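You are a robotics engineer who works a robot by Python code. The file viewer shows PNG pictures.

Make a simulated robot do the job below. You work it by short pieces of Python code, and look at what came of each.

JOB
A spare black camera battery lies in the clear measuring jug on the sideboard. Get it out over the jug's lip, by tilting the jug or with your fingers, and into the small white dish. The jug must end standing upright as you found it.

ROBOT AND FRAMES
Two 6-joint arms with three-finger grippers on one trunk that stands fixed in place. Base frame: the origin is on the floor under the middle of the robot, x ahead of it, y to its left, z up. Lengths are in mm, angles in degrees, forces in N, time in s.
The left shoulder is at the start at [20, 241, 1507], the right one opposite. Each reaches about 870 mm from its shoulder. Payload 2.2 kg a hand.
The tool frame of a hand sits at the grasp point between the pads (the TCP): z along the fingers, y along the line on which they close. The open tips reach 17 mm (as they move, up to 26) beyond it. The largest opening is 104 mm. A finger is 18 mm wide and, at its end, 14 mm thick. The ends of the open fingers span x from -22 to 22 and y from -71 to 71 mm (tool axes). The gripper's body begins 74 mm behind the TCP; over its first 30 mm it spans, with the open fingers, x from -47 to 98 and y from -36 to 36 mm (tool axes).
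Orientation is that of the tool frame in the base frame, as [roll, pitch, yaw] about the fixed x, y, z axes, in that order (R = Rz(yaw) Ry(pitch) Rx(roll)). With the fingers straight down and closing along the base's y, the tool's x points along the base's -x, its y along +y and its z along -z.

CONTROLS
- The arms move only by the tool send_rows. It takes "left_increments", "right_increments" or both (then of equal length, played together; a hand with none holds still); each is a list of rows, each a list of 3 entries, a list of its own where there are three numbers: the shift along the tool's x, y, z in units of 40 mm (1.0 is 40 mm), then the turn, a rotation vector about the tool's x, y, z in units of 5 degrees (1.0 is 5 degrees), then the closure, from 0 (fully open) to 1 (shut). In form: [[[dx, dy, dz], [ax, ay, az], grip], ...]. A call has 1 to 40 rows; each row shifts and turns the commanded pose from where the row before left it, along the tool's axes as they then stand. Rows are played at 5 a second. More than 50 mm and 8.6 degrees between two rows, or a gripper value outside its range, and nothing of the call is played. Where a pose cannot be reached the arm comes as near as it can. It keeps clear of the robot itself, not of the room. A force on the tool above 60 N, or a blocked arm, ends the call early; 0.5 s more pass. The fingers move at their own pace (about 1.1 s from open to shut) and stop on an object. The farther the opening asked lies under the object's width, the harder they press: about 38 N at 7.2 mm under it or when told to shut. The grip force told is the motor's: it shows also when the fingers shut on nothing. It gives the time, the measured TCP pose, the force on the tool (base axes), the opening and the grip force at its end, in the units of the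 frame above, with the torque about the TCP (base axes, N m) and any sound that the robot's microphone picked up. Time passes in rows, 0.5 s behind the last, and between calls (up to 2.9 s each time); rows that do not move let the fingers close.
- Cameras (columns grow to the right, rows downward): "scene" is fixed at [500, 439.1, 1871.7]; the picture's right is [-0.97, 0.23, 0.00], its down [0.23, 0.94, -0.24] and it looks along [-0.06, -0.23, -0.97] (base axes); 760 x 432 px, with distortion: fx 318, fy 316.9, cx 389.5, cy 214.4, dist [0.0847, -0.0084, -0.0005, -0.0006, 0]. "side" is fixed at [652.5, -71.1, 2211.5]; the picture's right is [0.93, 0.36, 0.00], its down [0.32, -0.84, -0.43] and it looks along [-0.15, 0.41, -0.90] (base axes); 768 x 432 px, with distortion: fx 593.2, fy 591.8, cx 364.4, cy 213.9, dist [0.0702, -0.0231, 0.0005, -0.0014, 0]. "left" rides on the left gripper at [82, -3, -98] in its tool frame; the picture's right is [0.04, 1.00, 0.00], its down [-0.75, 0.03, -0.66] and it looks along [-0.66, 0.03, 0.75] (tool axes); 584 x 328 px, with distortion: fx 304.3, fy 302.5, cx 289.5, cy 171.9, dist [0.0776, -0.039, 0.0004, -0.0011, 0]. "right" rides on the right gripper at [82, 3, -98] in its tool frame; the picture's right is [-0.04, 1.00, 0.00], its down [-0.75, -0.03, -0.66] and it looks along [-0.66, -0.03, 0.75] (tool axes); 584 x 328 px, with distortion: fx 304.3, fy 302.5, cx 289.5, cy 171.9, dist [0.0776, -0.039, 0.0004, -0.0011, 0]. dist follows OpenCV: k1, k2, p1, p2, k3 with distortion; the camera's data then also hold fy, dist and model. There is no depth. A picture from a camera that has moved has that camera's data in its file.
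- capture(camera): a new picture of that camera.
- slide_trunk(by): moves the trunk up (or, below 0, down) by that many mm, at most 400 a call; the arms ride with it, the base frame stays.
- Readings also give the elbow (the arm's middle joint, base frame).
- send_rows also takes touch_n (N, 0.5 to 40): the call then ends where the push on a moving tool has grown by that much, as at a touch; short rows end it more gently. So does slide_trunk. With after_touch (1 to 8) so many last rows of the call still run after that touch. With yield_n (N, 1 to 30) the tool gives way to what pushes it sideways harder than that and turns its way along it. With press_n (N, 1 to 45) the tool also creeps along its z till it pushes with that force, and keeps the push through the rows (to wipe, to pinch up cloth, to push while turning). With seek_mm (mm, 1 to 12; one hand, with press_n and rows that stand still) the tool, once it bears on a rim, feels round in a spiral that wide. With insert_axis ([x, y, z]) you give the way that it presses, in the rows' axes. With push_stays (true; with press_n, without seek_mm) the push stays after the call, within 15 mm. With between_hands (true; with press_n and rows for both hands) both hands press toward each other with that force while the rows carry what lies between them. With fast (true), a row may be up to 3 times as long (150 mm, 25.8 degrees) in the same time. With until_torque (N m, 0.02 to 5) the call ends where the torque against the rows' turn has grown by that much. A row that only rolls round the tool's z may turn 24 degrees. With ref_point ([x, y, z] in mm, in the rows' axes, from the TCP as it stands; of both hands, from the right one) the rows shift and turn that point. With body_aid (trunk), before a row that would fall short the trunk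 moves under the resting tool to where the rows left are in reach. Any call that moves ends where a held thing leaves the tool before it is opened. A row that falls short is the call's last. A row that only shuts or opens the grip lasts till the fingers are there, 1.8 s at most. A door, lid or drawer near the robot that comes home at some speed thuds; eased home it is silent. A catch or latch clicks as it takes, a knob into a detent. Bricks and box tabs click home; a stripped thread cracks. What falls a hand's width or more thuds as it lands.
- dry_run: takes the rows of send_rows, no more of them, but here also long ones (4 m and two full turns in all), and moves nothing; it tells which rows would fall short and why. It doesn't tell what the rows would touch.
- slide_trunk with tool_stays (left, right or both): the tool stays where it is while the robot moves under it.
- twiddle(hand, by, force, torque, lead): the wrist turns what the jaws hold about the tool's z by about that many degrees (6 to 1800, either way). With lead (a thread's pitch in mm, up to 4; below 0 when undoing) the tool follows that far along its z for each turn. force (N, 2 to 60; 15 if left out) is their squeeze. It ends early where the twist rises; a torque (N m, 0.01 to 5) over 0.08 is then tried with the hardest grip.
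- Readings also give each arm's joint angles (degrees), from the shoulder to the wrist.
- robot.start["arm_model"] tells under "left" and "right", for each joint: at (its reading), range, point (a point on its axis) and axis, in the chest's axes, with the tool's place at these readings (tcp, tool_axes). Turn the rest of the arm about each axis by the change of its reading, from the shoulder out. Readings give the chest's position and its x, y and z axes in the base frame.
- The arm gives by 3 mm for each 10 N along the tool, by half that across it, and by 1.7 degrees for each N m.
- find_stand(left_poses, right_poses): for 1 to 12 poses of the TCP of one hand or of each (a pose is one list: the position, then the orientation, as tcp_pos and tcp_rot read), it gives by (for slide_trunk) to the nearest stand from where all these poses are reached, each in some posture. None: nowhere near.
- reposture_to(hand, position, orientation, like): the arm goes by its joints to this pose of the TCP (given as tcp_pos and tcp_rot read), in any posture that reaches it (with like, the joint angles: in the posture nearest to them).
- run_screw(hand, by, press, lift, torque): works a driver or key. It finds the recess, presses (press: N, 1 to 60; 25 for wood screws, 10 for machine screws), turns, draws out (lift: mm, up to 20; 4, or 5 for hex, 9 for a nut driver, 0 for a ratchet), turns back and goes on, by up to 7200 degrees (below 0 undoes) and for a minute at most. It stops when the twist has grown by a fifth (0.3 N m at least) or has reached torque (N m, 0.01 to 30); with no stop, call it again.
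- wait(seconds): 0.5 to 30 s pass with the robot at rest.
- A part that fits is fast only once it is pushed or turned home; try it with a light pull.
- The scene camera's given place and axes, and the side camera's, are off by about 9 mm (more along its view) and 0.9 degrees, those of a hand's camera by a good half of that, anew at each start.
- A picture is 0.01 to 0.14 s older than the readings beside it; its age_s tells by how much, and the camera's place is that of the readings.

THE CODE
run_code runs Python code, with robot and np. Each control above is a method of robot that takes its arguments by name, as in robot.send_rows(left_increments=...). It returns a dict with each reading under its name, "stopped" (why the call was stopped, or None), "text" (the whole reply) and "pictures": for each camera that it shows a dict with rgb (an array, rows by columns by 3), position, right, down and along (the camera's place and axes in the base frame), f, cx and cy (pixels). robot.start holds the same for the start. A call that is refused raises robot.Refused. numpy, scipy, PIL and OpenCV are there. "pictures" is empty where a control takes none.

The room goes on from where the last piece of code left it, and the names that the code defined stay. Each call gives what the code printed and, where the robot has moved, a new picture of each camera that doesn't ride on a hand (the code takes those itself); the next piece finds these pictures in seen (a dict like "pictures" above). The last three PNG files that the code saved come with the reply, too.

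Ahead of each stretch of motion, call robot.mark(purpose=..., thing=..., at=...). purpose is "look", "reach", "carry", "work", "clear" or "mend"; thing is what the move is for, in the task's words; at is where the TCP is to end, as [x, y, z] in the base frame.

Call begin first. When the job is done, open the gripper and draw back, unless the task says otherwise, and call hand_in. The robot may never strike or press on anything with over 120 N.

Request:
begin()

```text
The code runs in /workdir/runs/start0.
time_s: 0.0
left_tcp_pos: [299.1, 383.1, 1145.2]
left_tcp_rot: [-179.9, -0.1, 179.9]
left_wrist_force: [1.3, 0.1, -0.5]
left_wrist_torque: [0.01, 0.0, -0.03]
left_gripper_width: 104.0
left_finger_force: 0.1
left_joint angles: [-9.8, 55.2, 0.0, 127.8, 55.8, -102.1, 31.0]
left_elbow: [18.3, 523.5, 1310.1]
right_tcp_pos: [514.8, -240.7, 1117.3]
right_tcp_rot: [180.0, 0.0, 180.0]
right_wrist_force: [-0.6, -0.5, -0.3]
right_wrist_torque: [0.01, 0.03, -0.01]
right_gripper_width: 103.9
right_finger_force: 0.0
right_joint angles: [29.4, 0.0, 0.0, 85.7, 0.0, -115.1, 0.0]
right_elbow: [215.3, -241.4, 1224.3]
trunk travel left (down, up): [-699.0, 43.0]
chest position: [1.1, 0.7, 1506.8]
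chest axes: [[1.0, 0.0, -0.0008], [0.0, 1.0, -0.0001], [0.0008, 0.0001, 1.0]]
at 0 s; pictures: scene, side
```

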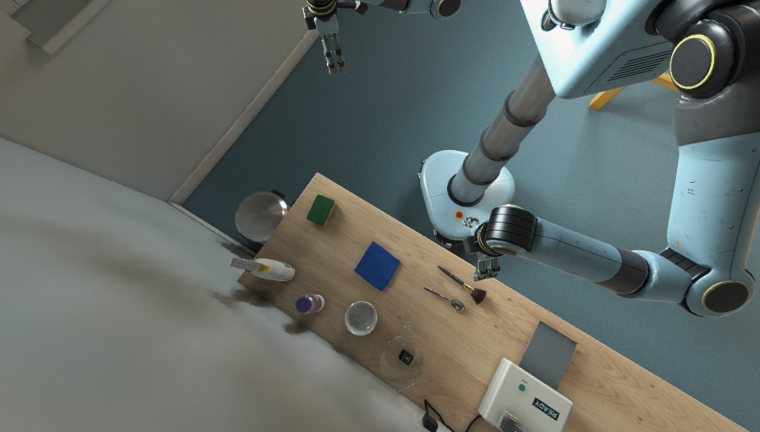

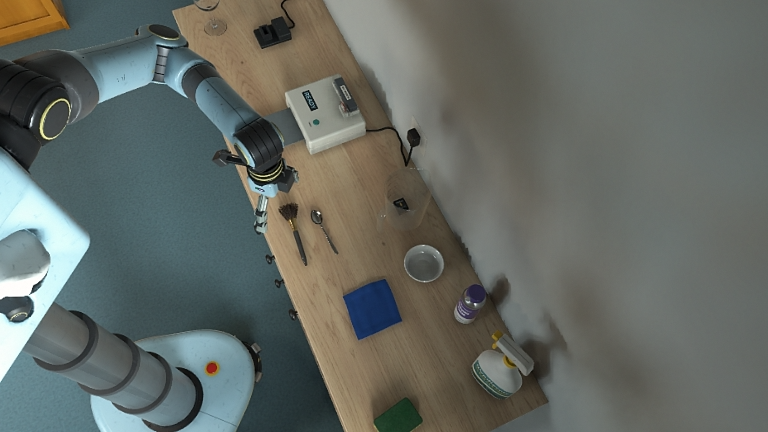

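```python
import numpy as np, cv2
from PIL import Image
S=robot.start
print(S.keys())
print(S['arm_model'])
for k,p in S['pictures'].items():
    print(k,{a:(b if a!='rgb' else b.shape) for a,b in p.items()})
def crop(p,box,s,name):
    im=Image.fromarray(p['rgb']).crop(box)
    im=im.resize((im.width*s,im.height*s),Image.BICUBIC); im.save(name)
crop(S['pictures']['scene'],(330,285,450,405),8,'a.png')
crop(S['pictures']['side'],(350,155,470,295),7,'b.png')
```

```text
dict_keys(['stopped', 'text', 'time_s', 'left_tcp_pos', 'left_tcp_rot', 'left_wrist_force', 'left_wrist_torque', 'left_gripper_width', 'left_finger_force', 'left_joint angles', 'left_elbow', 'right_tcp_pos', 'right_tcp_rot', 'right_wrist_force', 'right_wrist_torque', 'right_gripper_width', 'right_finger_force', 'right_joint angles', 'right_elbow', 'trunk travel left (down, up)', 'chest position', 'chest axes', 'pictures', 'arm_model'])
{'left': {'at': [-9.81, 55.22, 0.0, 127.79, 55.84, -102.08, 30.98], 'range': [[-66.0, 170.0], [-23.0, 147.0], [0.0, 0.0], [2.0, 144.0], [-164.0, 164.0], [-115.0, 115.0], [-172.0, 172.0]], 'point': [[19.5, 170.0, 0.3], [19.5, 241.0, 0.3], [9.6, 325.6, -57.6], [16.2, 522.9, -197.8], [117.2, 491.6, -193.2], [297.8, 383.2, -148.0], [297.8, 383.2, -203.0]], 'axis': [[0.0, -1.0, -0.0001], [0.9854, 0.0, -0.1702], [0.0, 0.0, 0.0], [-0.1397, -0.5704, -0.8094], [-0.8382, 0.5033, -0.21], [-0.5147, -0.8574, -0.0006], [-0.0009, -0.0002, 1.0]], 'slides': [False, False, False, False, False, False, False], 'tcp': [298.0, 383.2, -360.1], 'tool_axes': [[-1.0, 0.0, -0.0009], [0.0, 1.0, 0.0002], [0.0009, 0.0002, -1.0]]}, 'right': {'at': [29.41, 0.0, 0.0, 85.68, 0.0, -115.06, 0.0], 'range': [[-66.0, 170.0], [-23.0, 147.0], [0.0, 0.0], [2.0, 144.0], [-164.0, 164.0], [-115.0, 115.0], [-172.0, 172.0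]], 'point': [[19.5, -170.4, 0.2], [19.5, -241.4, 0.2], [70.1, -241.4, -89.5], [214.7, -241.4, -283.8], [319.4, -241.4, -268.3], [514.4, -241.4, -176.9], [514.5, -241.4, -231.9]], 'axis': [[0.0, -1.0, -0.0001], [-0.871, 0.0001, -0.4913], [0.0, 0.0, 0.0], [0.0, -1.0, -0.0001], [0.9055, -0.0001, 0.4243], [0.0, -1.0, -0.0001], [0.0008, 0.0001, -1.0]], 'slides': [False, False, False, False, False, False, False], 'tcp': [514.6, -241.4, -389.1], 'tool_axes': [[-1.0, 0.0001, -0.0008], [0.0001, 1.0, 0.0001], [0.0008, 0.0001, -1.0]]}}
scene {'position': array([ 500. ,  439.1, 1871.7]), 'right': array([-0.9722,  0.2341,  0.    ]), 'down': array([ 0.2272,  0.9435, -0.2411]), 'along': array([-0.0564, -0.2344, -0.9705]), 'f': 318.0, 'cx': 389.5, 'cy': 214.4, 'fy': 316.9, 'dist': array([ 0.0847, -0.0084, -0.0005, -0.0006,  0.    ]), 'model': 'radial', 'age_s': 0.096, 'rgb': (432, 760, 3)}
right {'position': array([ 434.1, -237.9, 1214.7]), 'right': array([ 3.970e-02,  9.992e-01, -1.000e-04]), 'down': array([ 0.7547, -0.0298,  0.6554]), 'along': array([ 0.655 , -0.0261, -0.7553]), 'f': 304.3, 'cx': 289.5, 'cy': 171.9, 'fy': 302.5, 'dist': array([ 0.0776, -0.039 ,  0.0004, -0.0011,  0.    ]), 'model': 'radial', 'age_s': 0.018, 'rgb': (328, 584, 3)}
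left {'position': array([ 217.8,  380.5, 1243. ]), 'right': array([-4.090e-02,  9.992e-01,  5.000e-04]), 'down': array([0.754 , 0.0306, 0.6561]), 'along': array([ 0.6555,  0.0272, -0.7547]), 'f': 304.3, 'cx': 289.5, 'cy': 171.9, 'fy': 302.5, 'dist': array([ 0.0776, -0.039 ,  0.0004, -0.0011,  0.    ]), 'model': 'radial', 'age_s': 0.038, 'rgb': (328, 584, 3)}
side {'position': array([ 652.5,  -71.1, 2211.5]), 'right': array([0.9343, 0.3566, 0.    ]), 'down': array([ 0.3213, -0.8418, -0.4338]), 'along': array([-0.1547,  0.4053, -0.901 ]), 'f': 593.2, 'cx': 364.4, 'cy': 213.9, 'fy': 591.8, 'dist': array([ 0.0702, -0.0231,  0.0005, -0.0014,  0.    ]), 'model': 'radial', 'age_s': 0.065, 'rgb': (432, 768, 3)}
at 0 s; pictures: a.png, b.png
```

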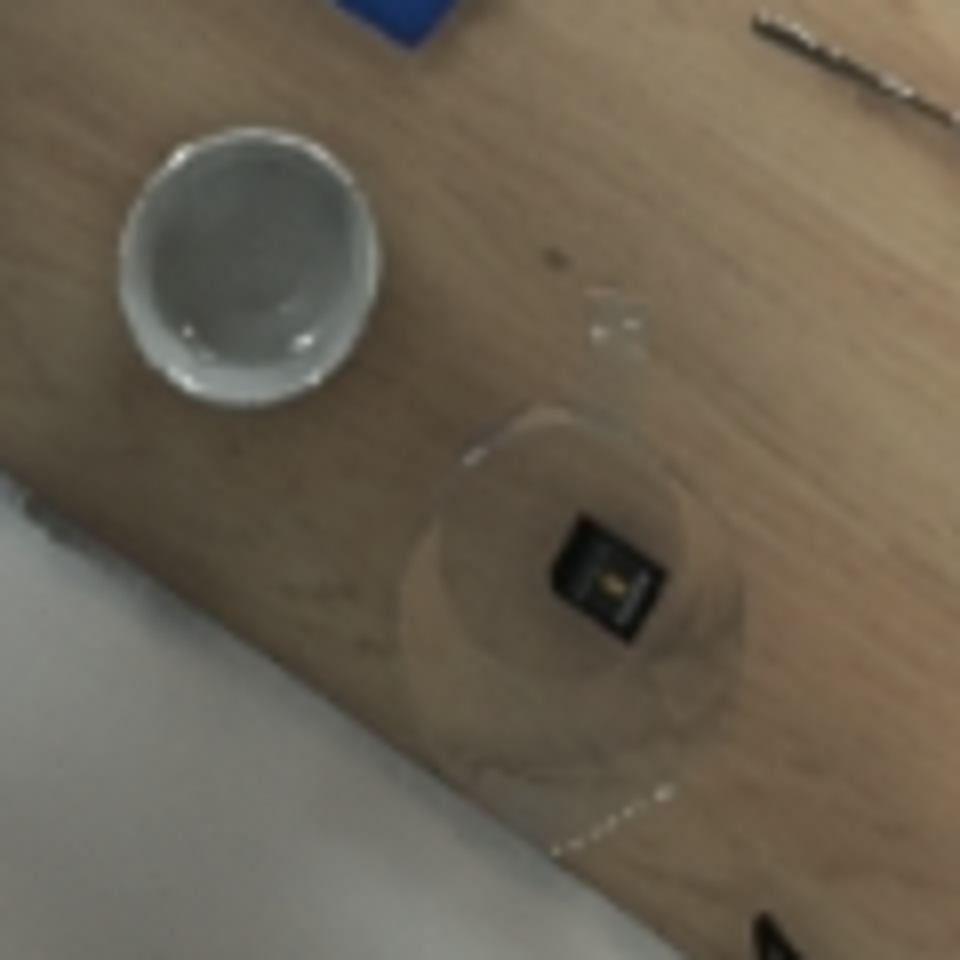

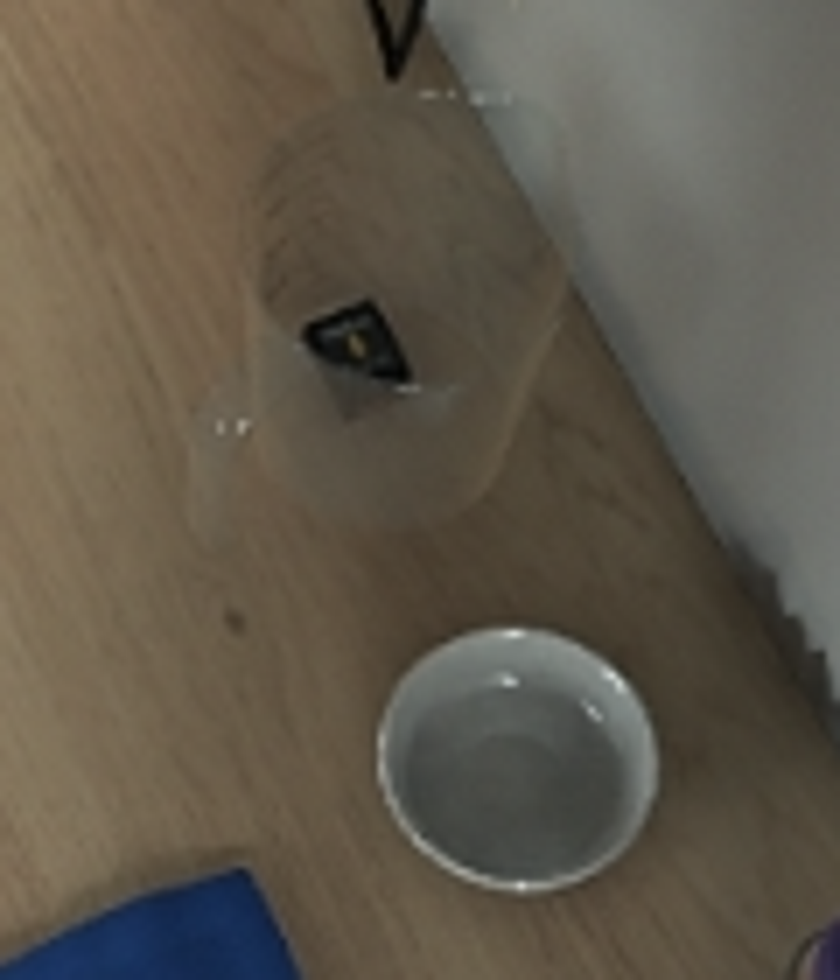

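```python
P=S['pictures']
def K(p): return np.array([[p['f'],0,p['cx']],[0,p['fy'],p['cy']],[0,0,1.]])
def Rm(p): return np.array([p['right'],p['down'],p['along']]).T
def ray(p,u,v):
    xy=cv2.undistortPoints(np.array([[[u,v]]],float),K(p),np.array(p['dist'])).ravel()
    d=Rm(p)@np.array([xy[0],xy[1],1]); return np.array(p['position'],float),d/np.linalg.norm(d)
def proj(p,X):
    X=np.atleast_2d(X).astype(float)
    c=(X-p['position'])@Rm(p)
    return cv2.projectPoints(c,np.zeros(3),np.zeros(3),K(p),np.array(p['dist']))[0].reshape(-1,2)
def atz(p,u,v,z):
    o,d=ray(p,u,v); return o+d*(z-o[2])/d[2]
def tri(*obs):
    A=np.zeros((3,3));b=np.zeros(3);rs=[ray(*o) for o in obs]
    for o,d in rs:
        M=np.eye(3)-np.outer(d,d);A+=M;b+=M@o
    X=np.linalg.solve(A,b)
    return X.round(1),[round(float(np.linalg.norm(np.cross(X-o,d))),1) for o,d in rs]
sc,sd=P['scene'],P['side']
def a(x,y): return (sc,330+(x+.5)/8-.5,285+(y+.5)/8-.5)
def b(x,y): return (sd,350+(x+.5)/7-.5,155+(y+.5)/7-.5)
print('knot',tri(a(555,260),b(234,622)))
print('batt',tri(a(614,583),b(357,347)))
print('dish',tri(a(250,267),b(518,760)))
print('handle',tri(a(615,327),b(233,427)))
print('corner',tri((sc,238,281),(sd,549,402)))
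print('spoon tip',tri((sc,424.5,288),(sd,337.5,253.5)))
crop(P['left'],(0,0,584,328),2,'a.png')
crop(P['right'],(0,0,584,328),2,'b.png')
crop(sd,(0,0,768,432),2,'c.png')
```

```text
knot (array([484. , 518.2, 762.4]), [3.4, 3.4])
batt (array([490.4, 638.1, 776.3]), [3.6, 3.6])
dish (array([603.1, 489.1, 799.5]), [3.4, 3.4])
handle (array([471.3, 536.9, 887.7]), [1.8, 1.8])
corner (array([977.8, 277.6, 770.9]), [0.8, 0.8])
spoon tip (array([379.3, 448.9, 759. ]), [1.0, 1.0])
at 0 s; pictures: a.png, b.png, c.png
```

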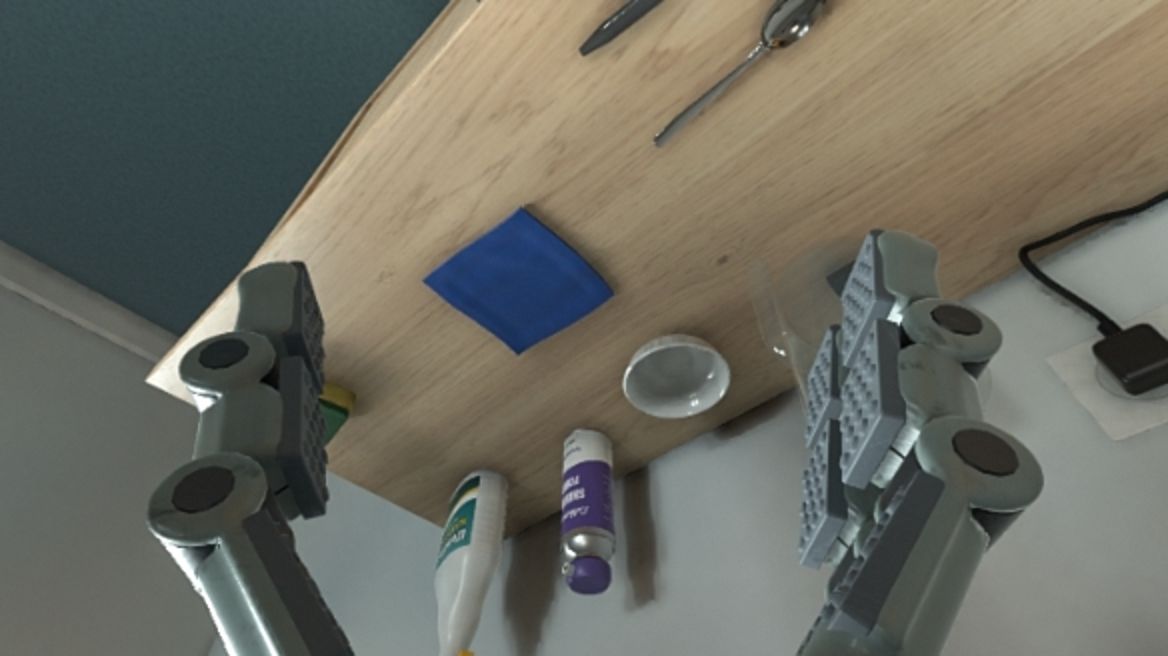

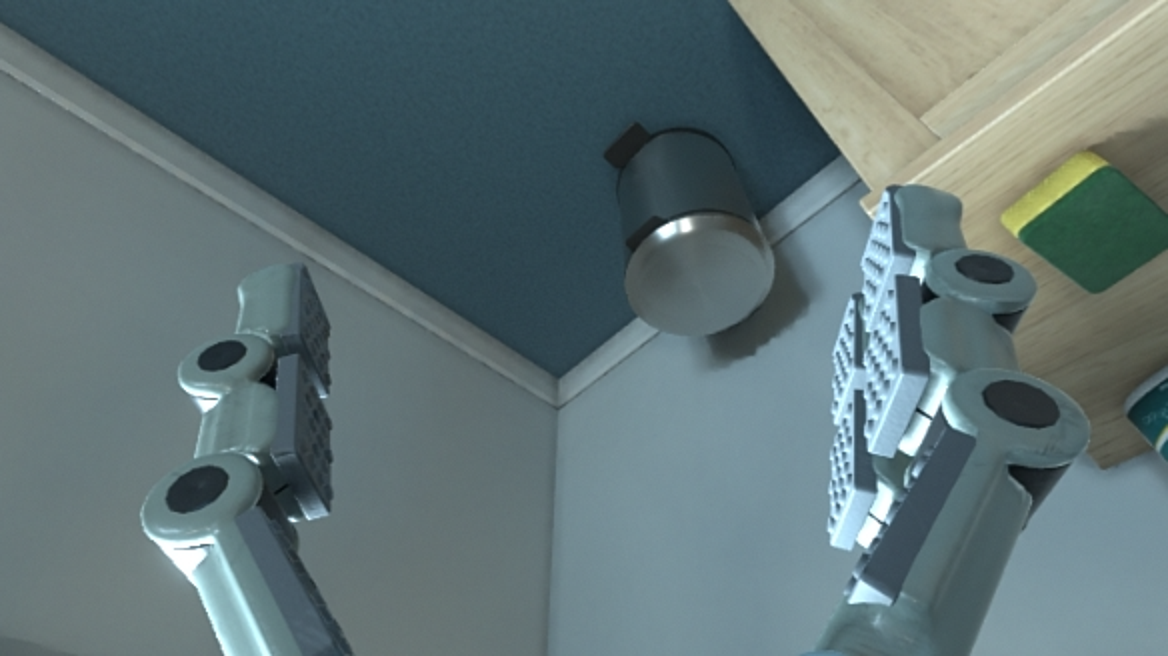

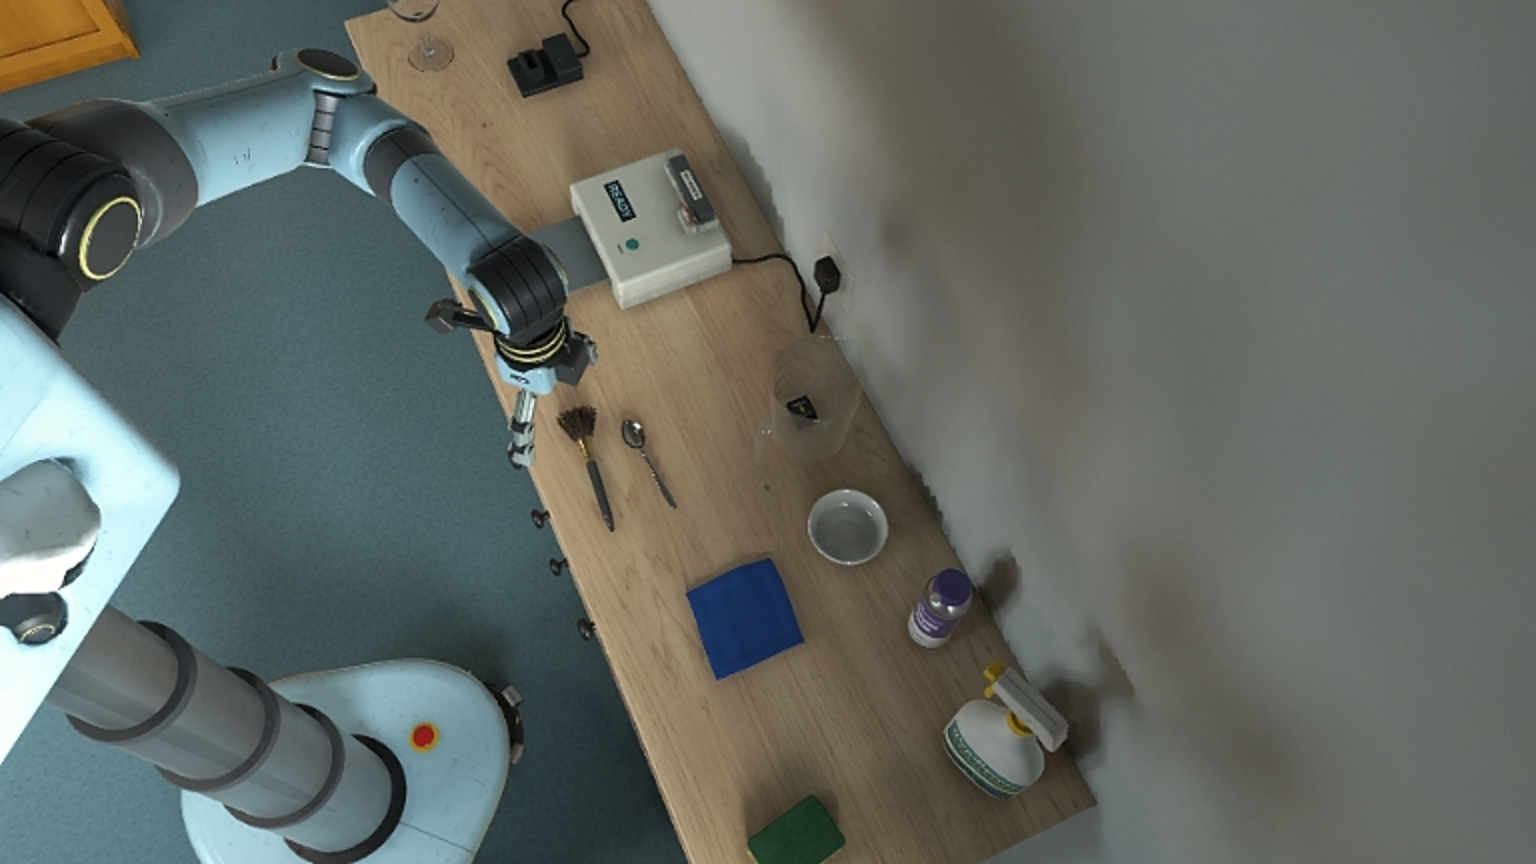

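```python
def enh(p,box,s,name,lo=1,hi=99,grid=10):
    im=p['rgb'][box[1]:box[3],box[0]:box[2]].astype(np.float32)
    lab=cv2.cvtColor(im/255,cv2.COLOR_RGB2LAB)
    out=[]
    l,h=np.percentile(im,[lo,hi]); o1=np.clip((im-l)/(h-l),0,1)*255
    r=np.log(im[...,2]+5)-np.log(im[...,0]+5); l,h=np.percentile(r,[1,80]); o2=np.repeat((np.clip((r-l)/(h-l),0,1)*255)[...,None],3,2)
    o=np.hstack([cv2.resize(x,None,fx=s,fy=s,interpolation=cv2.INTER_CUBIC) for x in (o1,o2)])
    Image.fromarray(np.clip(o,0,255).astype(np.uint8)).save(name)
lf=P['left']
enh(sc,(365,310,440,400),10,'a.png',3,97)
enh(sd,(365,160,440,250),10,'b.png',3,97)
enh(lf,(355,100,450,220),8,'c.png',3,97)
```

```text
at 0 s; pictures: a.png, b.png, c.png
```

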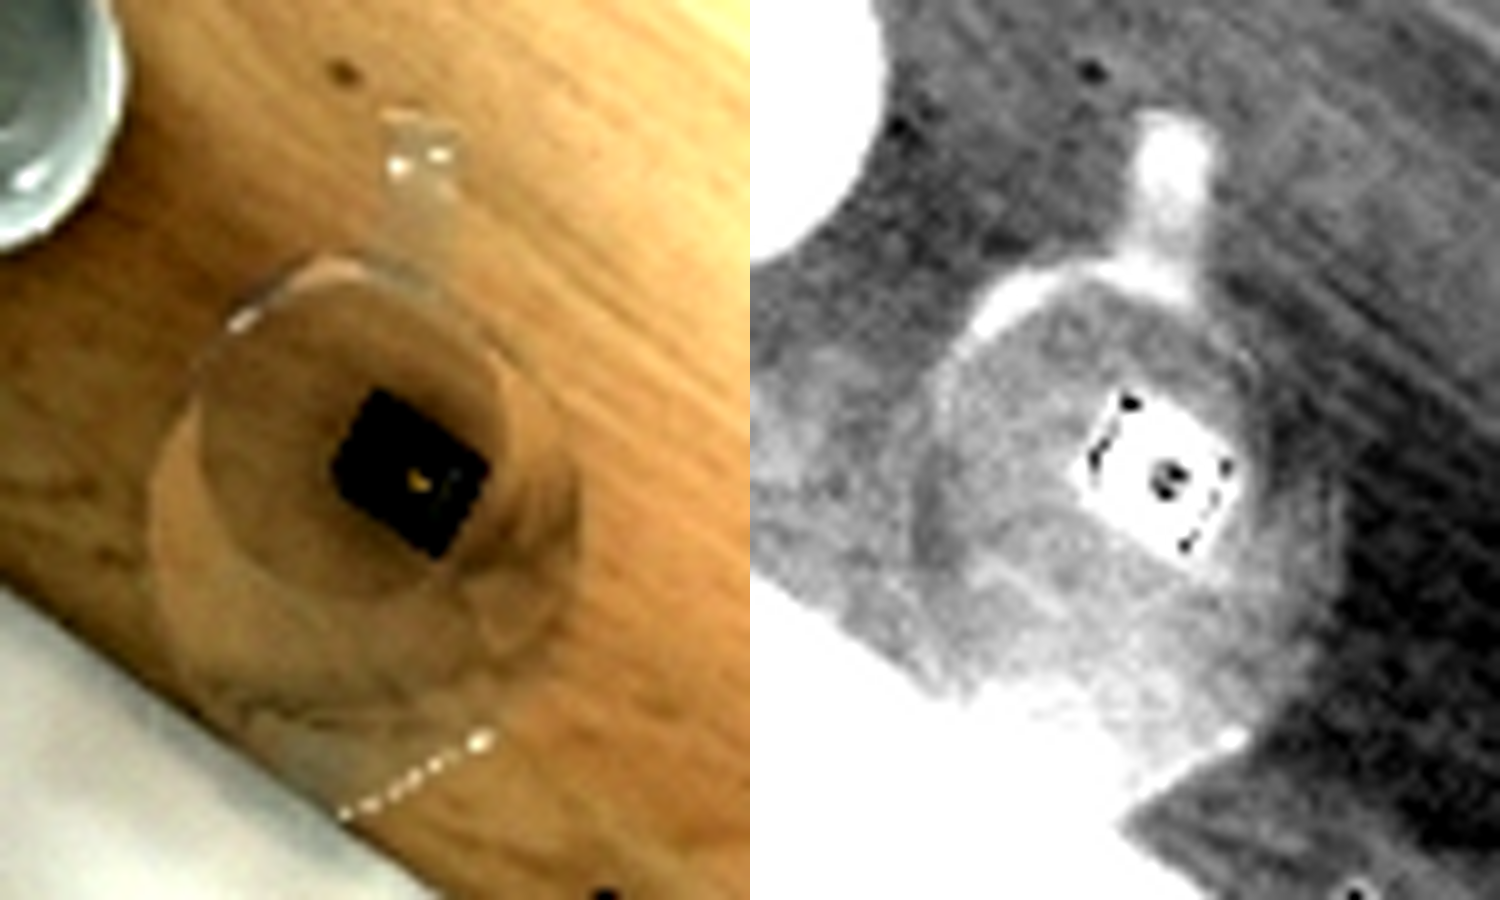

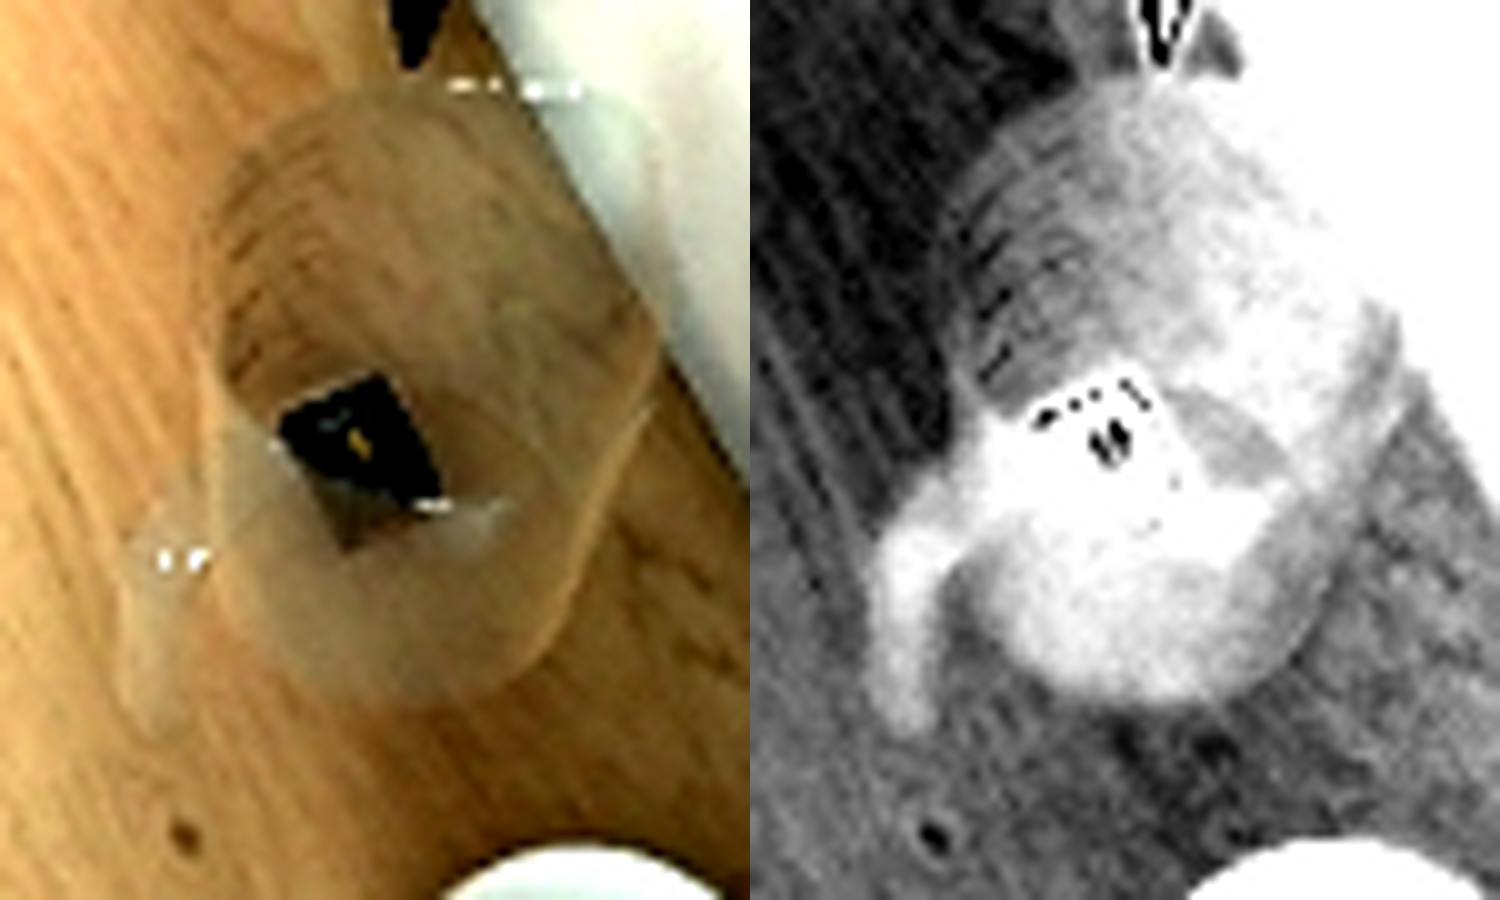

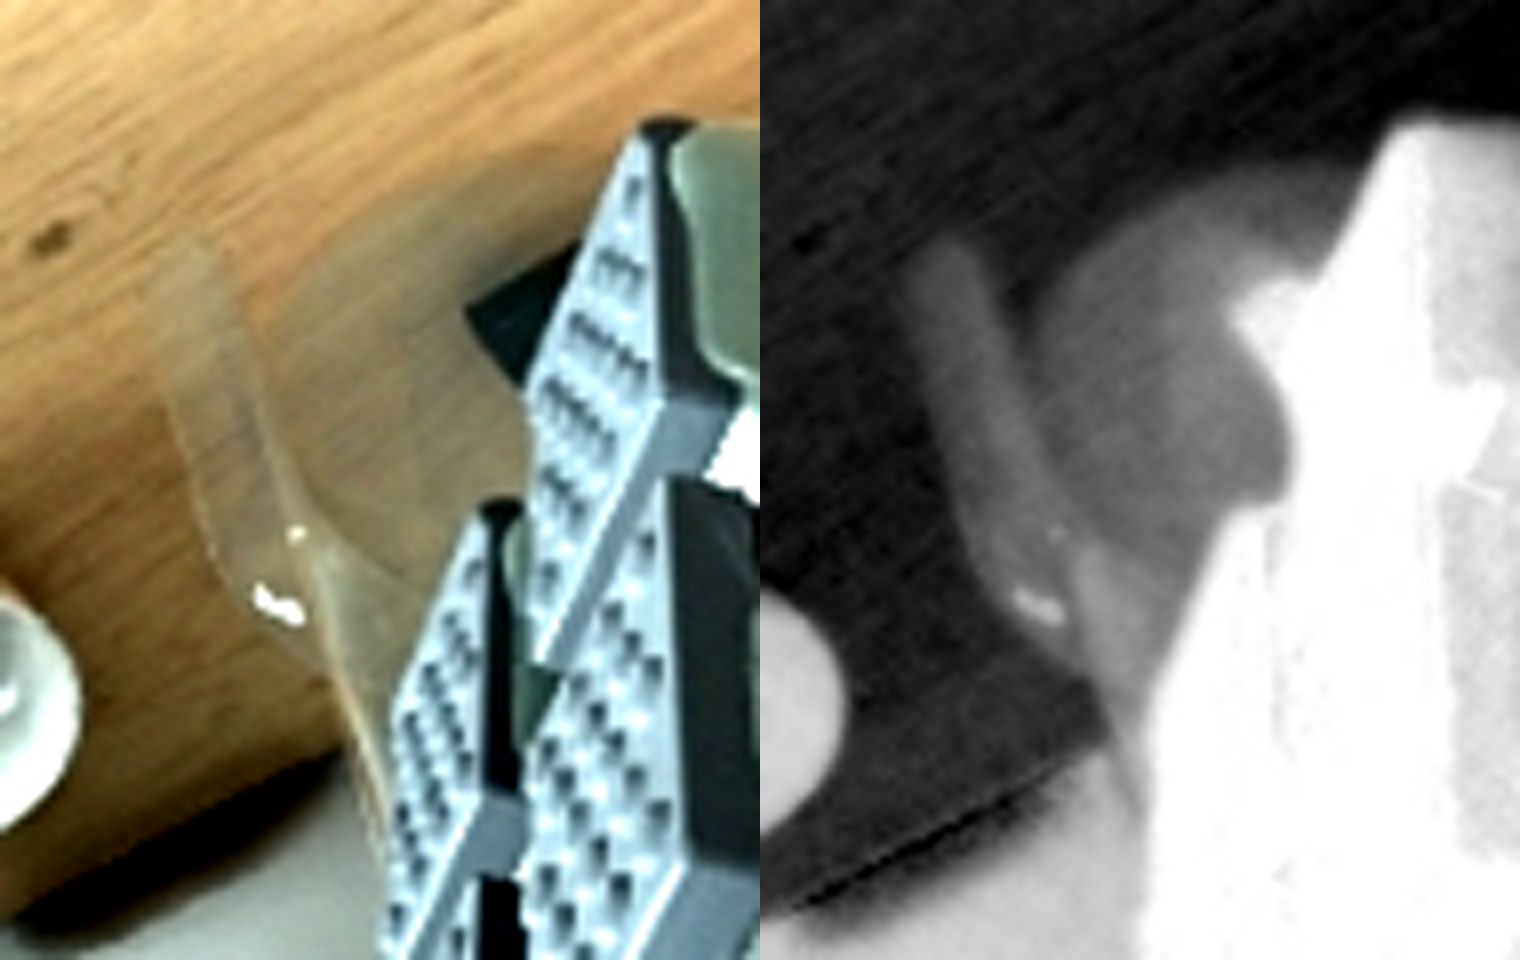

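```python
rt=P['right']
def ortho(p,z,x0=150,x1=1000,y0=-100,y1=900,s=1):
    xs=np.arange(x0,x1,1/s);ys=np.arange(y1,y0,-1/s)
    X,Y=np.meshgrid(xs,ys)
    pts=np.stack([X.ravel(),Y.ravel(),np.full(X.size,z)],1)
    c=(pts-p['position'])@Rm(p)
    x=c[:,0]/c[:,2];y=c[:,1]/c[:,2];r2=x*x+y*y;k1,k2,p1,p2,k3=p['dist']
    f=1+k1*r2+k2*r2*r2
    u=p['f']*(x*f+2*p1*x*y+p2*(r2+2*x*x))+p['cx'];v=p['fy']*(y*f+p1*(r2+2*y*y)+2*p2*x*y)+p['cy']
    bad=(c[:,2]<=0)|(r2>2.2);u[bad]=-10
    return cv2.remap(p['rgb'],u.reshape(X.shape).astype(np.float32),v.reshape(X.shape).astype(np.float32),cv2.INTER_CUBIC)
for n,p in zip('abc',(sc,sd,lf)): Image.fromarray(ortho(p,760)).save(n+'.png')
```

```text
at 0 s; pictures: a.png, b.png, c.png
```

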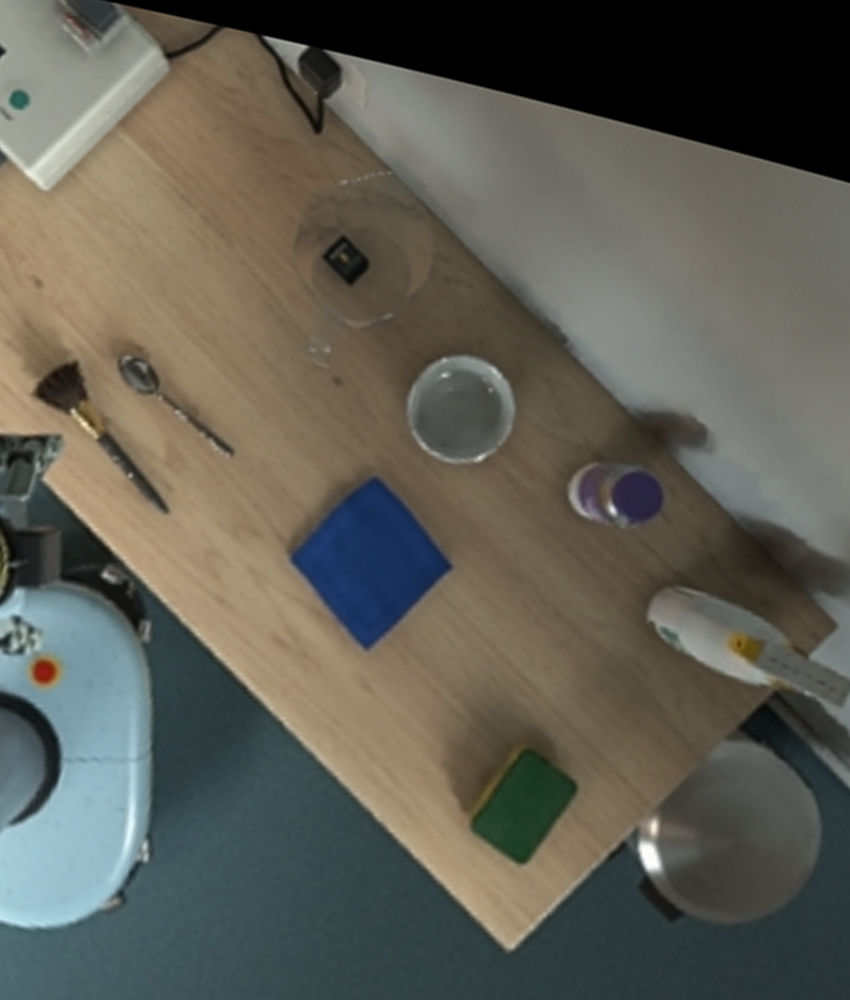

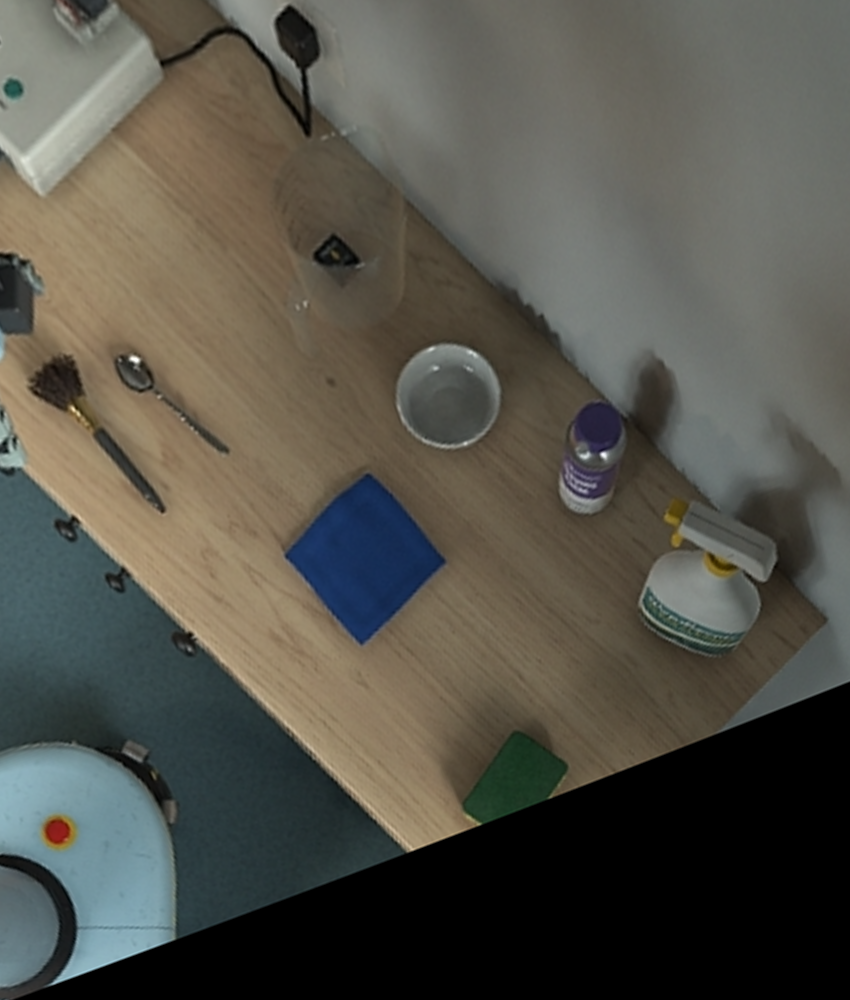

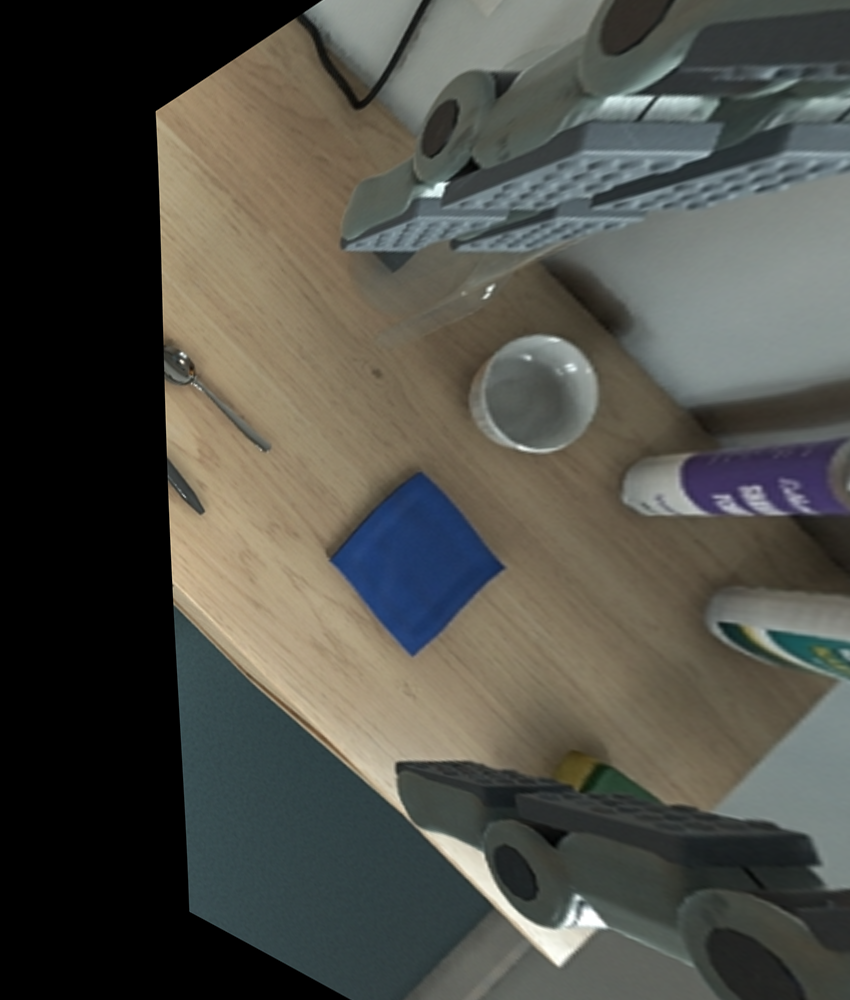

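```python
from scipy.optimize import least_squares
from scipy.spatial.transform import Rotation as Ro
def o2p(p,x,y): return proj(p,[150+x,900-y,760])[0]
cams={'sc':sc,'sd':sd,'lf':lf,'rt':rt}
pts={
'knot':dict(sc=(337,381),sd=(331,382),lf=(376,373)),
'spoon':dict(sc=(232,454),sd=(228,452),lf=(269,449)),
'brush':dict(sc=(167,513),sd=(163,512),lf=(203,513)),
'c1':dict(sc=(375,477),sd=(369,473),lf=(422,472)),
'c2':dict(sc=(452,566),sd=(445,561),lf=(505,567)),
'c3':dict(sc=(367,650),sd=(361,644),lf=(413,656)),
'c4':dict(sc=(291,558),sd=(285,555),lf=(331,559)),
'cornerB':dict(sc=(837,626),sd=(827,620)),
'cornerF':dict(sc=(511,951),lf=(561,968)),
'cable':dict(sc=(318,131),sd=(308,135),lf=(358,107)),
'btn':dict(sc=(19,100),sd=(13,89)),
'estop':dict(sc=(44,671),sd=(58,831)),
'dish':dict(sc=(461,409),sd=(449,395.5),lf=(541,393)),
'prn':dict(sc=(46,190),sd=(43,194)),
'batt':dict(sc=(345,257),sd=(335,254)),
}
obs={k:{c:o2p(cams[c],*xy) for c,xy in v.items()} for k,v in pts.items()}
obs['cornerF']['rt']=np.array([860/2,200/2]); obs['cornerB']['rt']=np.array([1102/2,470/2])
ont={'knot':0,'cornerB':0,'cornerF':0}
def adj(p,d):
    q=dict(p);R=Ro.from_rotvec(np.radians(d[3:])).as_matrix()@Rm(p)
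    q['position']=p['position']+d[:3];q['right'],q['down'],q['along']=R.T;return q
names=list(obs);cn=list(cams)
X0=np.array([tri(*[(cams[c],*uv) for c,uv in obs[n].items()])[0] for n in names])
def res(x):
    D=x[:24].reshape(4,6);X=x[25:].reshape(-1,3);r=[]
    C={c:adj(cams[c],D[i]) for i,c in enumerate(cn)}
    for i,c in enumerate(cn):
        k=1 if c in('sc','sd') else .55
        r+=list(D[i,:3]/(6*k))+list(D[i,3:]/(.55*k))
    for n,Xi in zip(names,X):
        for c,uv in obs[n].items(): r+=list((proj(C[c],Xi)[0]-uv)/.5)
        if n in ont: r.append((Xi[2]-x[24])/.7)
    return np.array(r)
sol=least_squares(res,np.r_[np.zeros(24),780,X0.ravel()],loss='soft_l1')
print(sol.cost,sol.x[:24].reshape(4,6).round(2),sol.x[24])
cov=np.linalg.inv(sol.jac.T@sol.jac);sg=np.sqrt(np.diag(cov));print(sg[24:28])
C={c:adj(cams[c],sol.x[:24].reshape(4,6)[i]) for i,c in enumerate(cn)}
for n,Xi in zip(names,sol.x[25:].reshape(-1,3)): print(n,Xi.round(1),{c:(proj(C[c],Xi)[0]-uv).round(1).tolist() for c,uv in obs[n].items()})
```

```text
12.713844788592132 [[ 1.780e+00 -5.900e-01 -4.500e-01 -3.900e-01 -5.000e-02  1.200e-01]
 [-8.100e-01 -1.310e+00  2.850e+00  2.000e-01 -1.200e-01 -3.200e-01]
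 [-1.081e+01 -2.710e+00  1.720e+00 -2.900e-01  1.000e-01 -3.800e-01]
 [ 5.920e+00  4.490e+00 -2.880e+00 -6.700e-01  5.900e-01 -1.000e-02]] 799.8572113639755
[6.47064042 6.71906303 5.18511015 6.46683145]
knot [490.3 508.2 799.8] {'sc': [-0.0, 0.0], 'sd': [-0.1, -0.0], 'lf': [-0.0, 0.0]}
spoon [390.  438.5 804.1] {'sc': [-0.1, 0.3], 'sd': [-0.2, 0.0], 'lf': [-0.1, 0.0]}
brush [328.3 380.5 808. ] {'sc': [-0.2, -0.2], 'sd': [0.3, -0.3], 'lf': [-0.1, -0.1]}
c1 [527.3 416.4 806.7] {'sc': [-0.1, 0.2], 'sd': [-0.2, 0.1], 'lf': [-0.0, 0.0]}
c2 [600.9 330.3 808. ] {'sc': [-0.1, -0.2], 'sd': [-0.1, 0.0], 'lf': [0.1, 0.0]}
c3 [518.9 250.  806.6] {'sc': [0.2, -0.1], 'sd': [-0.2, 0.2], 'lf': [0.2, 0.1]}
c4 [445.7 338.  804.6] {'sc': [0.2, -0.0], 'sd': [0.1, 0.1], 'lf': [0.0, 0.0]}
cornerB [973.3 273.4 800.2] {'sc': [-0.1, 0.2], 'sd': [0.1, -0.0], 'rt': [-0.2, -0.5]}
cornerF [659.1 -42.5 799.5] {'sc': [0.1, -0.1], 'lf': [-0.3, -0.1], 'rt': [0.2, 0.3]}
cable [470.8 746.4 806.1] {'sc': [0.2, -0.2], 'sd': [0.3, -0.0], 'lf': [0.0, -0.0]}
btn [202.3 758.  861.7] {'sc': [-0.0, 0.0], 'sd': [-0.0, -0.0]}
estop [ 63.4 124.7 275.2] {'sc': [0.1, -0.1], 'sd': [0.1, 0.0]}
dish [606.5 479.9 835.8] {'sc': [-0.1, 0.0], 'sd': [-0.1, 0.0], 'lf': [0.0, -0.0]}
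prn [212.  689.9 805.9] {'sc': [-0.1, 0.1], 'sd': [-0.1, -0.0]}
batt [497.3 624.2 818.2] {'sc': [0.1, -0.1], 'sd': [0.1, 0.0]}
at 0 s; pictures: none, as the robot has not moved
```

```python
def A_(x,y): return (C['sc'],365+(x+.5)/10-.5,310+(y+.5)/10-.5)
def B_(x,y): return (C['sd'],365+(x+.5)/10-.5,160+(y+.5)/10-.5)
def L_(x,y): return (C['lf'],355+(x+.5)/8-.5,100+(y+.5)/8-.5)
def circ(Pp):
    Pp=np.array(Pp)[:,:2];s=np.linalg.lstsq(np.c_[2*Pp,np.ones(len(Pp))],(Pp**2).sum(1),rcond=None)[0]
    r=np.sqrt(s[2]+s[0]**2+s[1]**2);return s[:2].round(1),round(r,1),np.std(np.linalg.norm(Pp-s[:2],axis=1)).round(1)
rimA=[(148,520),(165,430),(240,322),(500,355),(560,440),(583,520),(570,630),(165,630)]
rimB=[(195,270),(230,160),(330,95),(215,370),(280,445),(430,505),(560,470),(640,380),(660,310)]
for z in (920,930,940,950,960,970):
    print(z,circ([atz(*A_(*q),z) for q in rimA]),circ([atz(*B_(*q),z) for q in rimB]))
print('base in',circ([atz(*A_(*q),803) for q in [(198,430),(230,535),(350,600),(440,570),(510,430),(490,355),(350,282)]]))
print('base out',circ([atz(*B_(*q),801) for q in [(225,590),(290,675),(400,708),(500,685),(570,610)]]))
print('base out L',circ([atz(*L_(*q),801) for q in [(275,370),(300,280),(380,205),(480,162),(580,158)]]))
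print('handle hi',tri(A_(420,160),B_(182,560),L_(280,605)))
print('handle end',tri(A_(420,120),B_(150,735),L_(175,245)),tri(B_(150,735),L_(175,245)))
for z in (930,950):
  print([atz(*A_(*q),z).round() for q in [(385,120),(465,130),(372,250),(445,270),(345,815),(480,742)]],[atz(*B_(*q),z).round() for q in [(640,100),(460,85),(575,90),(660,300)]])
print('dish',circ([atz(C['sd'],*b(*q)[1:],836) for q in [(378,760),(518,626),(659,765),(520,893)]]))
print('wall edge',[atz(C['sc'],*o2p(sc,*q),800).round() for q in [(340,120),(500,277),(837,626)]])
print('can',tri((C['sc'],*o2p(sc,637,497)),(C['sd'],*o2p(sd,600,423)),(C['lf'],591/2,577/2)))
```

```text
920 (array([514.4, 614.2]), np.float64(59.3), np.float64(1.1)) (array([509.4, 620.1]), np.float64(58.7), np.float64(1.1))
930 (array([514.3, 612.3]), np.float64(58.7), np.float64(1.1)) (array([510.5, 614.8]), np.float64(58.2), np.float64(1.1))
940 (array([514.1, 610.5]), np.float64(58.1), np.float64(1.1)) (array([511.6, 609.4]), np.float64(57.8), np.float64(1.1))
950 (array([514. , 608.6]), np.float64(57.4), np.float64(1.1)) (array([512.7, 604.1]), np.float64(57.3), np.float64(1.1))
960 (array([513.9, 606.8]), np.float64(56.8), np.float64(1.1)) (array([513.8, 598.7]), np.float64(56.9), np.float64(1.1))
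970 (array([513.7, 604.9]), np.float64(56.2), np.float64(1.1)) (array([514.9, 593.4]), np.float64(56.4), np.float64(1.1))
base in (array([512.3, 610.1]), np.float64(46.4), np.float64(1.7))
base out (array([514.3, 608.2]), np.float64(48.6), np.float64(0.2))
base out L (array([510. , 605.4]), np.float64(43.7), np.float64(0.2))
handle hi (array([478.6, 524. , 930.3]), [3.1, 1.4, 1.9])
handle end (array([473.2, 524.1, 825.9]), [2.5, 2.8, 1.7]) (array([474.8, 524.1, 824.7]), [1.8, 1.8])
[array([483., 514., 930.]), array([462., 522., 930.]), array([495., 546., 930.]), array([477., 555., 930.]), array([535., 676., 930.]), array([496., 668., 930.])] [array([543., 684., 930.]), array([500., 672., 930.]), array([527., 681., 930.]), array([565., 631., 930.])]
[array([484., 513., 950.]), array([463., 520., 950.]), array([495., 544., 950.]), array([477., 553., 950.]), array([534., 671., 950.]), array([497., 663., 950.])] [array([545., 672., 950.]), array([502., 660., 950.]), array([529., 669., 950.]), array([567., 620., 950.])]
dish (array([606. , 479.9]), np.float64(50.2), np.float64(0.4))
wall edge [array([493., 759., 800.]), array([647., 609., 800.]), array([973., 273., 800.])]
can (array([739.9, 405.1, 958.6]), [2.4, 1.9, 0.9])
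at 0 s; pictures: none, as the robot has not moved
```

```python
AM=S['arm_model']['left']; q0=np.array(AM['at']); rng=np.array(AM['range']); act=[0,1,3,4,5,6]
chest0=np.array(S['chest position'])
def fk(q,dz=0):
    R=np.eye(3);t=np.zeros(3);ps=[]
    for i in range(7):
        p=np.array(AM['point'][i]);ax=np.array(AM['axis'][i]);ps.append(R@p+t)
        if i==2: continue
        Ri=Ro.from_rotvec(ax/np.linalg.norm(ax)*np.radians(q[i]-q0[i])).as_matrix()
        t=t+R@(p-Ri@p);R=R@Ri
    o=chest0+[0,0,dz]
    return R@np.array(AM['tcp'])+t+o,R@np.array(AM['tool_axes']).T,np.array(ps)+o
def ik(p,R,qi,dz=0):
    def f(x):
        q=np.zeros(7);q[act]=x;pp,RR,_=fk(q,dz)
        return np.r_[pp-p,np.degrees(Ro.from_matrix(RR@R.T).as_rotvec())*4]
    s=least_squares(f,np.clip(np.array(qi,float)[act],rng[act,0]+.01,rng[act,1]-.01),bounds=(rng[act,0],rng[act,1]),max_nfev=60)
    q=np.zeros(7);q[act]=s.x;return q,np.linalg.norm(s.fun)
def allik(p,R,dz,n=10):
    out=[];rs=np.random.RandomState(0)
    for k in range(n):
        q,e=ik(p,R,rs.uniform(rng[:,0],rng[:,1])*[.5,.5,1,1,1,1,1],dz)
        if e<1 and not any(np.abs(q-o).max()<3 for o in out): out.append(q)
    return out
def hv(h): return np.array([np.cos(np.radians(h)),np.sin(np.radians(h)),0])
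UP=np.array([0,0,1.])
def rot(ax,d): return Ro.from_rotvec(np.array(ax)/np.linalg.norm(ax)*np.radians(d)).as_matrix()
def Rg(h,al,up):
    z=hv(h)*np.cos(np.radians(al))-UP*np.sin(np.radians(al))
    x=(hv(h)*np.sin(np.radians(al))+UP*np.cos(np.radians(al)))*up
    return np.array([x,np.cross(z,x),z]).T
J0=np.array([513,609,800.]);H=66.6;DISH=np.array([606,480,836.])
G=J0-94*hv(H)+[0,0,88]
np.set_printoptions(suppress=True,linewidth=160)
for dz in (-150,-300):
 for al,up in ((0,1),(15,1),(35,-1)):
    R=Rg(H,al,up)
    print('dz',dz,'al',al,'up',up,'grasp',[q.round().tolist() for q in allik(G,R,dz)])
    for nm,phi,d,rl in (('side',-90,-40,58),('spout',0,-45,75)):
        lip=J0+rl*hv(H+phi)+[0,0,140]
        M=rot(np.cross(UP,hv(d)),118)@rot(UP,d-H-phi)
        L=DISH-22*hv(d)+[0,0,8]
        p=L+M@(G-lip)
        print('    ',nm,p.round(),[q.round().tolist() for q in allik(p,M@R,dz)])
```

```text
dz -150 al 0 up 1 grasp [[10.0, 9.0, 0.0, 59.0, -91.0, -63.0, -67.0], [10.0, 9.0, 0.0, 59.0, 89.0, 63.0, 113.0]]
     side [514. 434. 920.] [[4.0, 4.0, 0.0, 73.0, 83.0, 50.0, -12.0], [4.0, 4.0, 0.0, 73.0, -97.0, -50.0, 168.0]]
     spout [ 614.  472. 1018.] []
dz -150 al 15 up 1 grasp [[6.0, 12.0, 0.0, 73.0, -66.0, -62.0, -87.0], [6.0, 12.0, 0.0, 73.0, 114.0, 62.0, 93.0]]
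     side [514. 434. 920.] [[14.0, 0.0, 0.0, 56.0, 74.0, 68.0, -2.0]]
     spout [ 614.  472. 1018.] []
dz -150 al 35 up -1 grasp [[7.0, 17.0, 0.0, 83.0, 145.0, 70.0, -106.0], [7.0, 17.0, 0.0, 83.0, -35.0, -70.0, 74.0]]
     side [514. 434. 920.] []
     spout [ 614.  472. 1018.] []
dz -300 al 0 up 1 grasp [[4.0, 14.0, 0.0, 94.0, -73.0, -68.0, -98.0], [4.0, 14.0, 0.0, 94.0, 107.0, 68.0, 82.0]]
     side [514. 434. 920.] [[2.0, 6.0, 0.0, 103.0, 108.0, 53.0, -47.0], [2.0, 6.0, 0.0, 103.0, -72.0, -53.0, 133.0]]
     spout [ 614.  472. 1018.] []
dz -300 al 15 up 1 grasp [[5.0, 17.0, 0.0, 101.0, -52.0, -76.0, -111.0], [5.0, 17.0, 0.0, 101.0, 128.0, 76.0, 69.0]]
     side [514. 434. 920.] [[9.0, 1.0, 0.0, 91.0, 88.0, 63.0, -34.0], [9.0, 1.0, 0.0, 91.0, -92.0, -63.0, 146.0]]
     spout [ 614.  472. 1018.] []
dz -300 al 35 up -1 grasp [[10.0, 25.0, 0.0, 105.0, 155.0, 91.0, -119.0], [10.0, 25.0, 0.0, 105.0, -25.0, -91.0, 61.0]]
     side [514. 434. 920.] [[20.0, -1.0, 0.0, 69.0, -107.0, -83.0, -21.0], [20.0, -1.0, 0.0, 69.0, 73.0, 83.0, 159.0]]
     spout [ 614.  472. 1018.] []
at 0 s; pictures: none, as the robot has not moved
```

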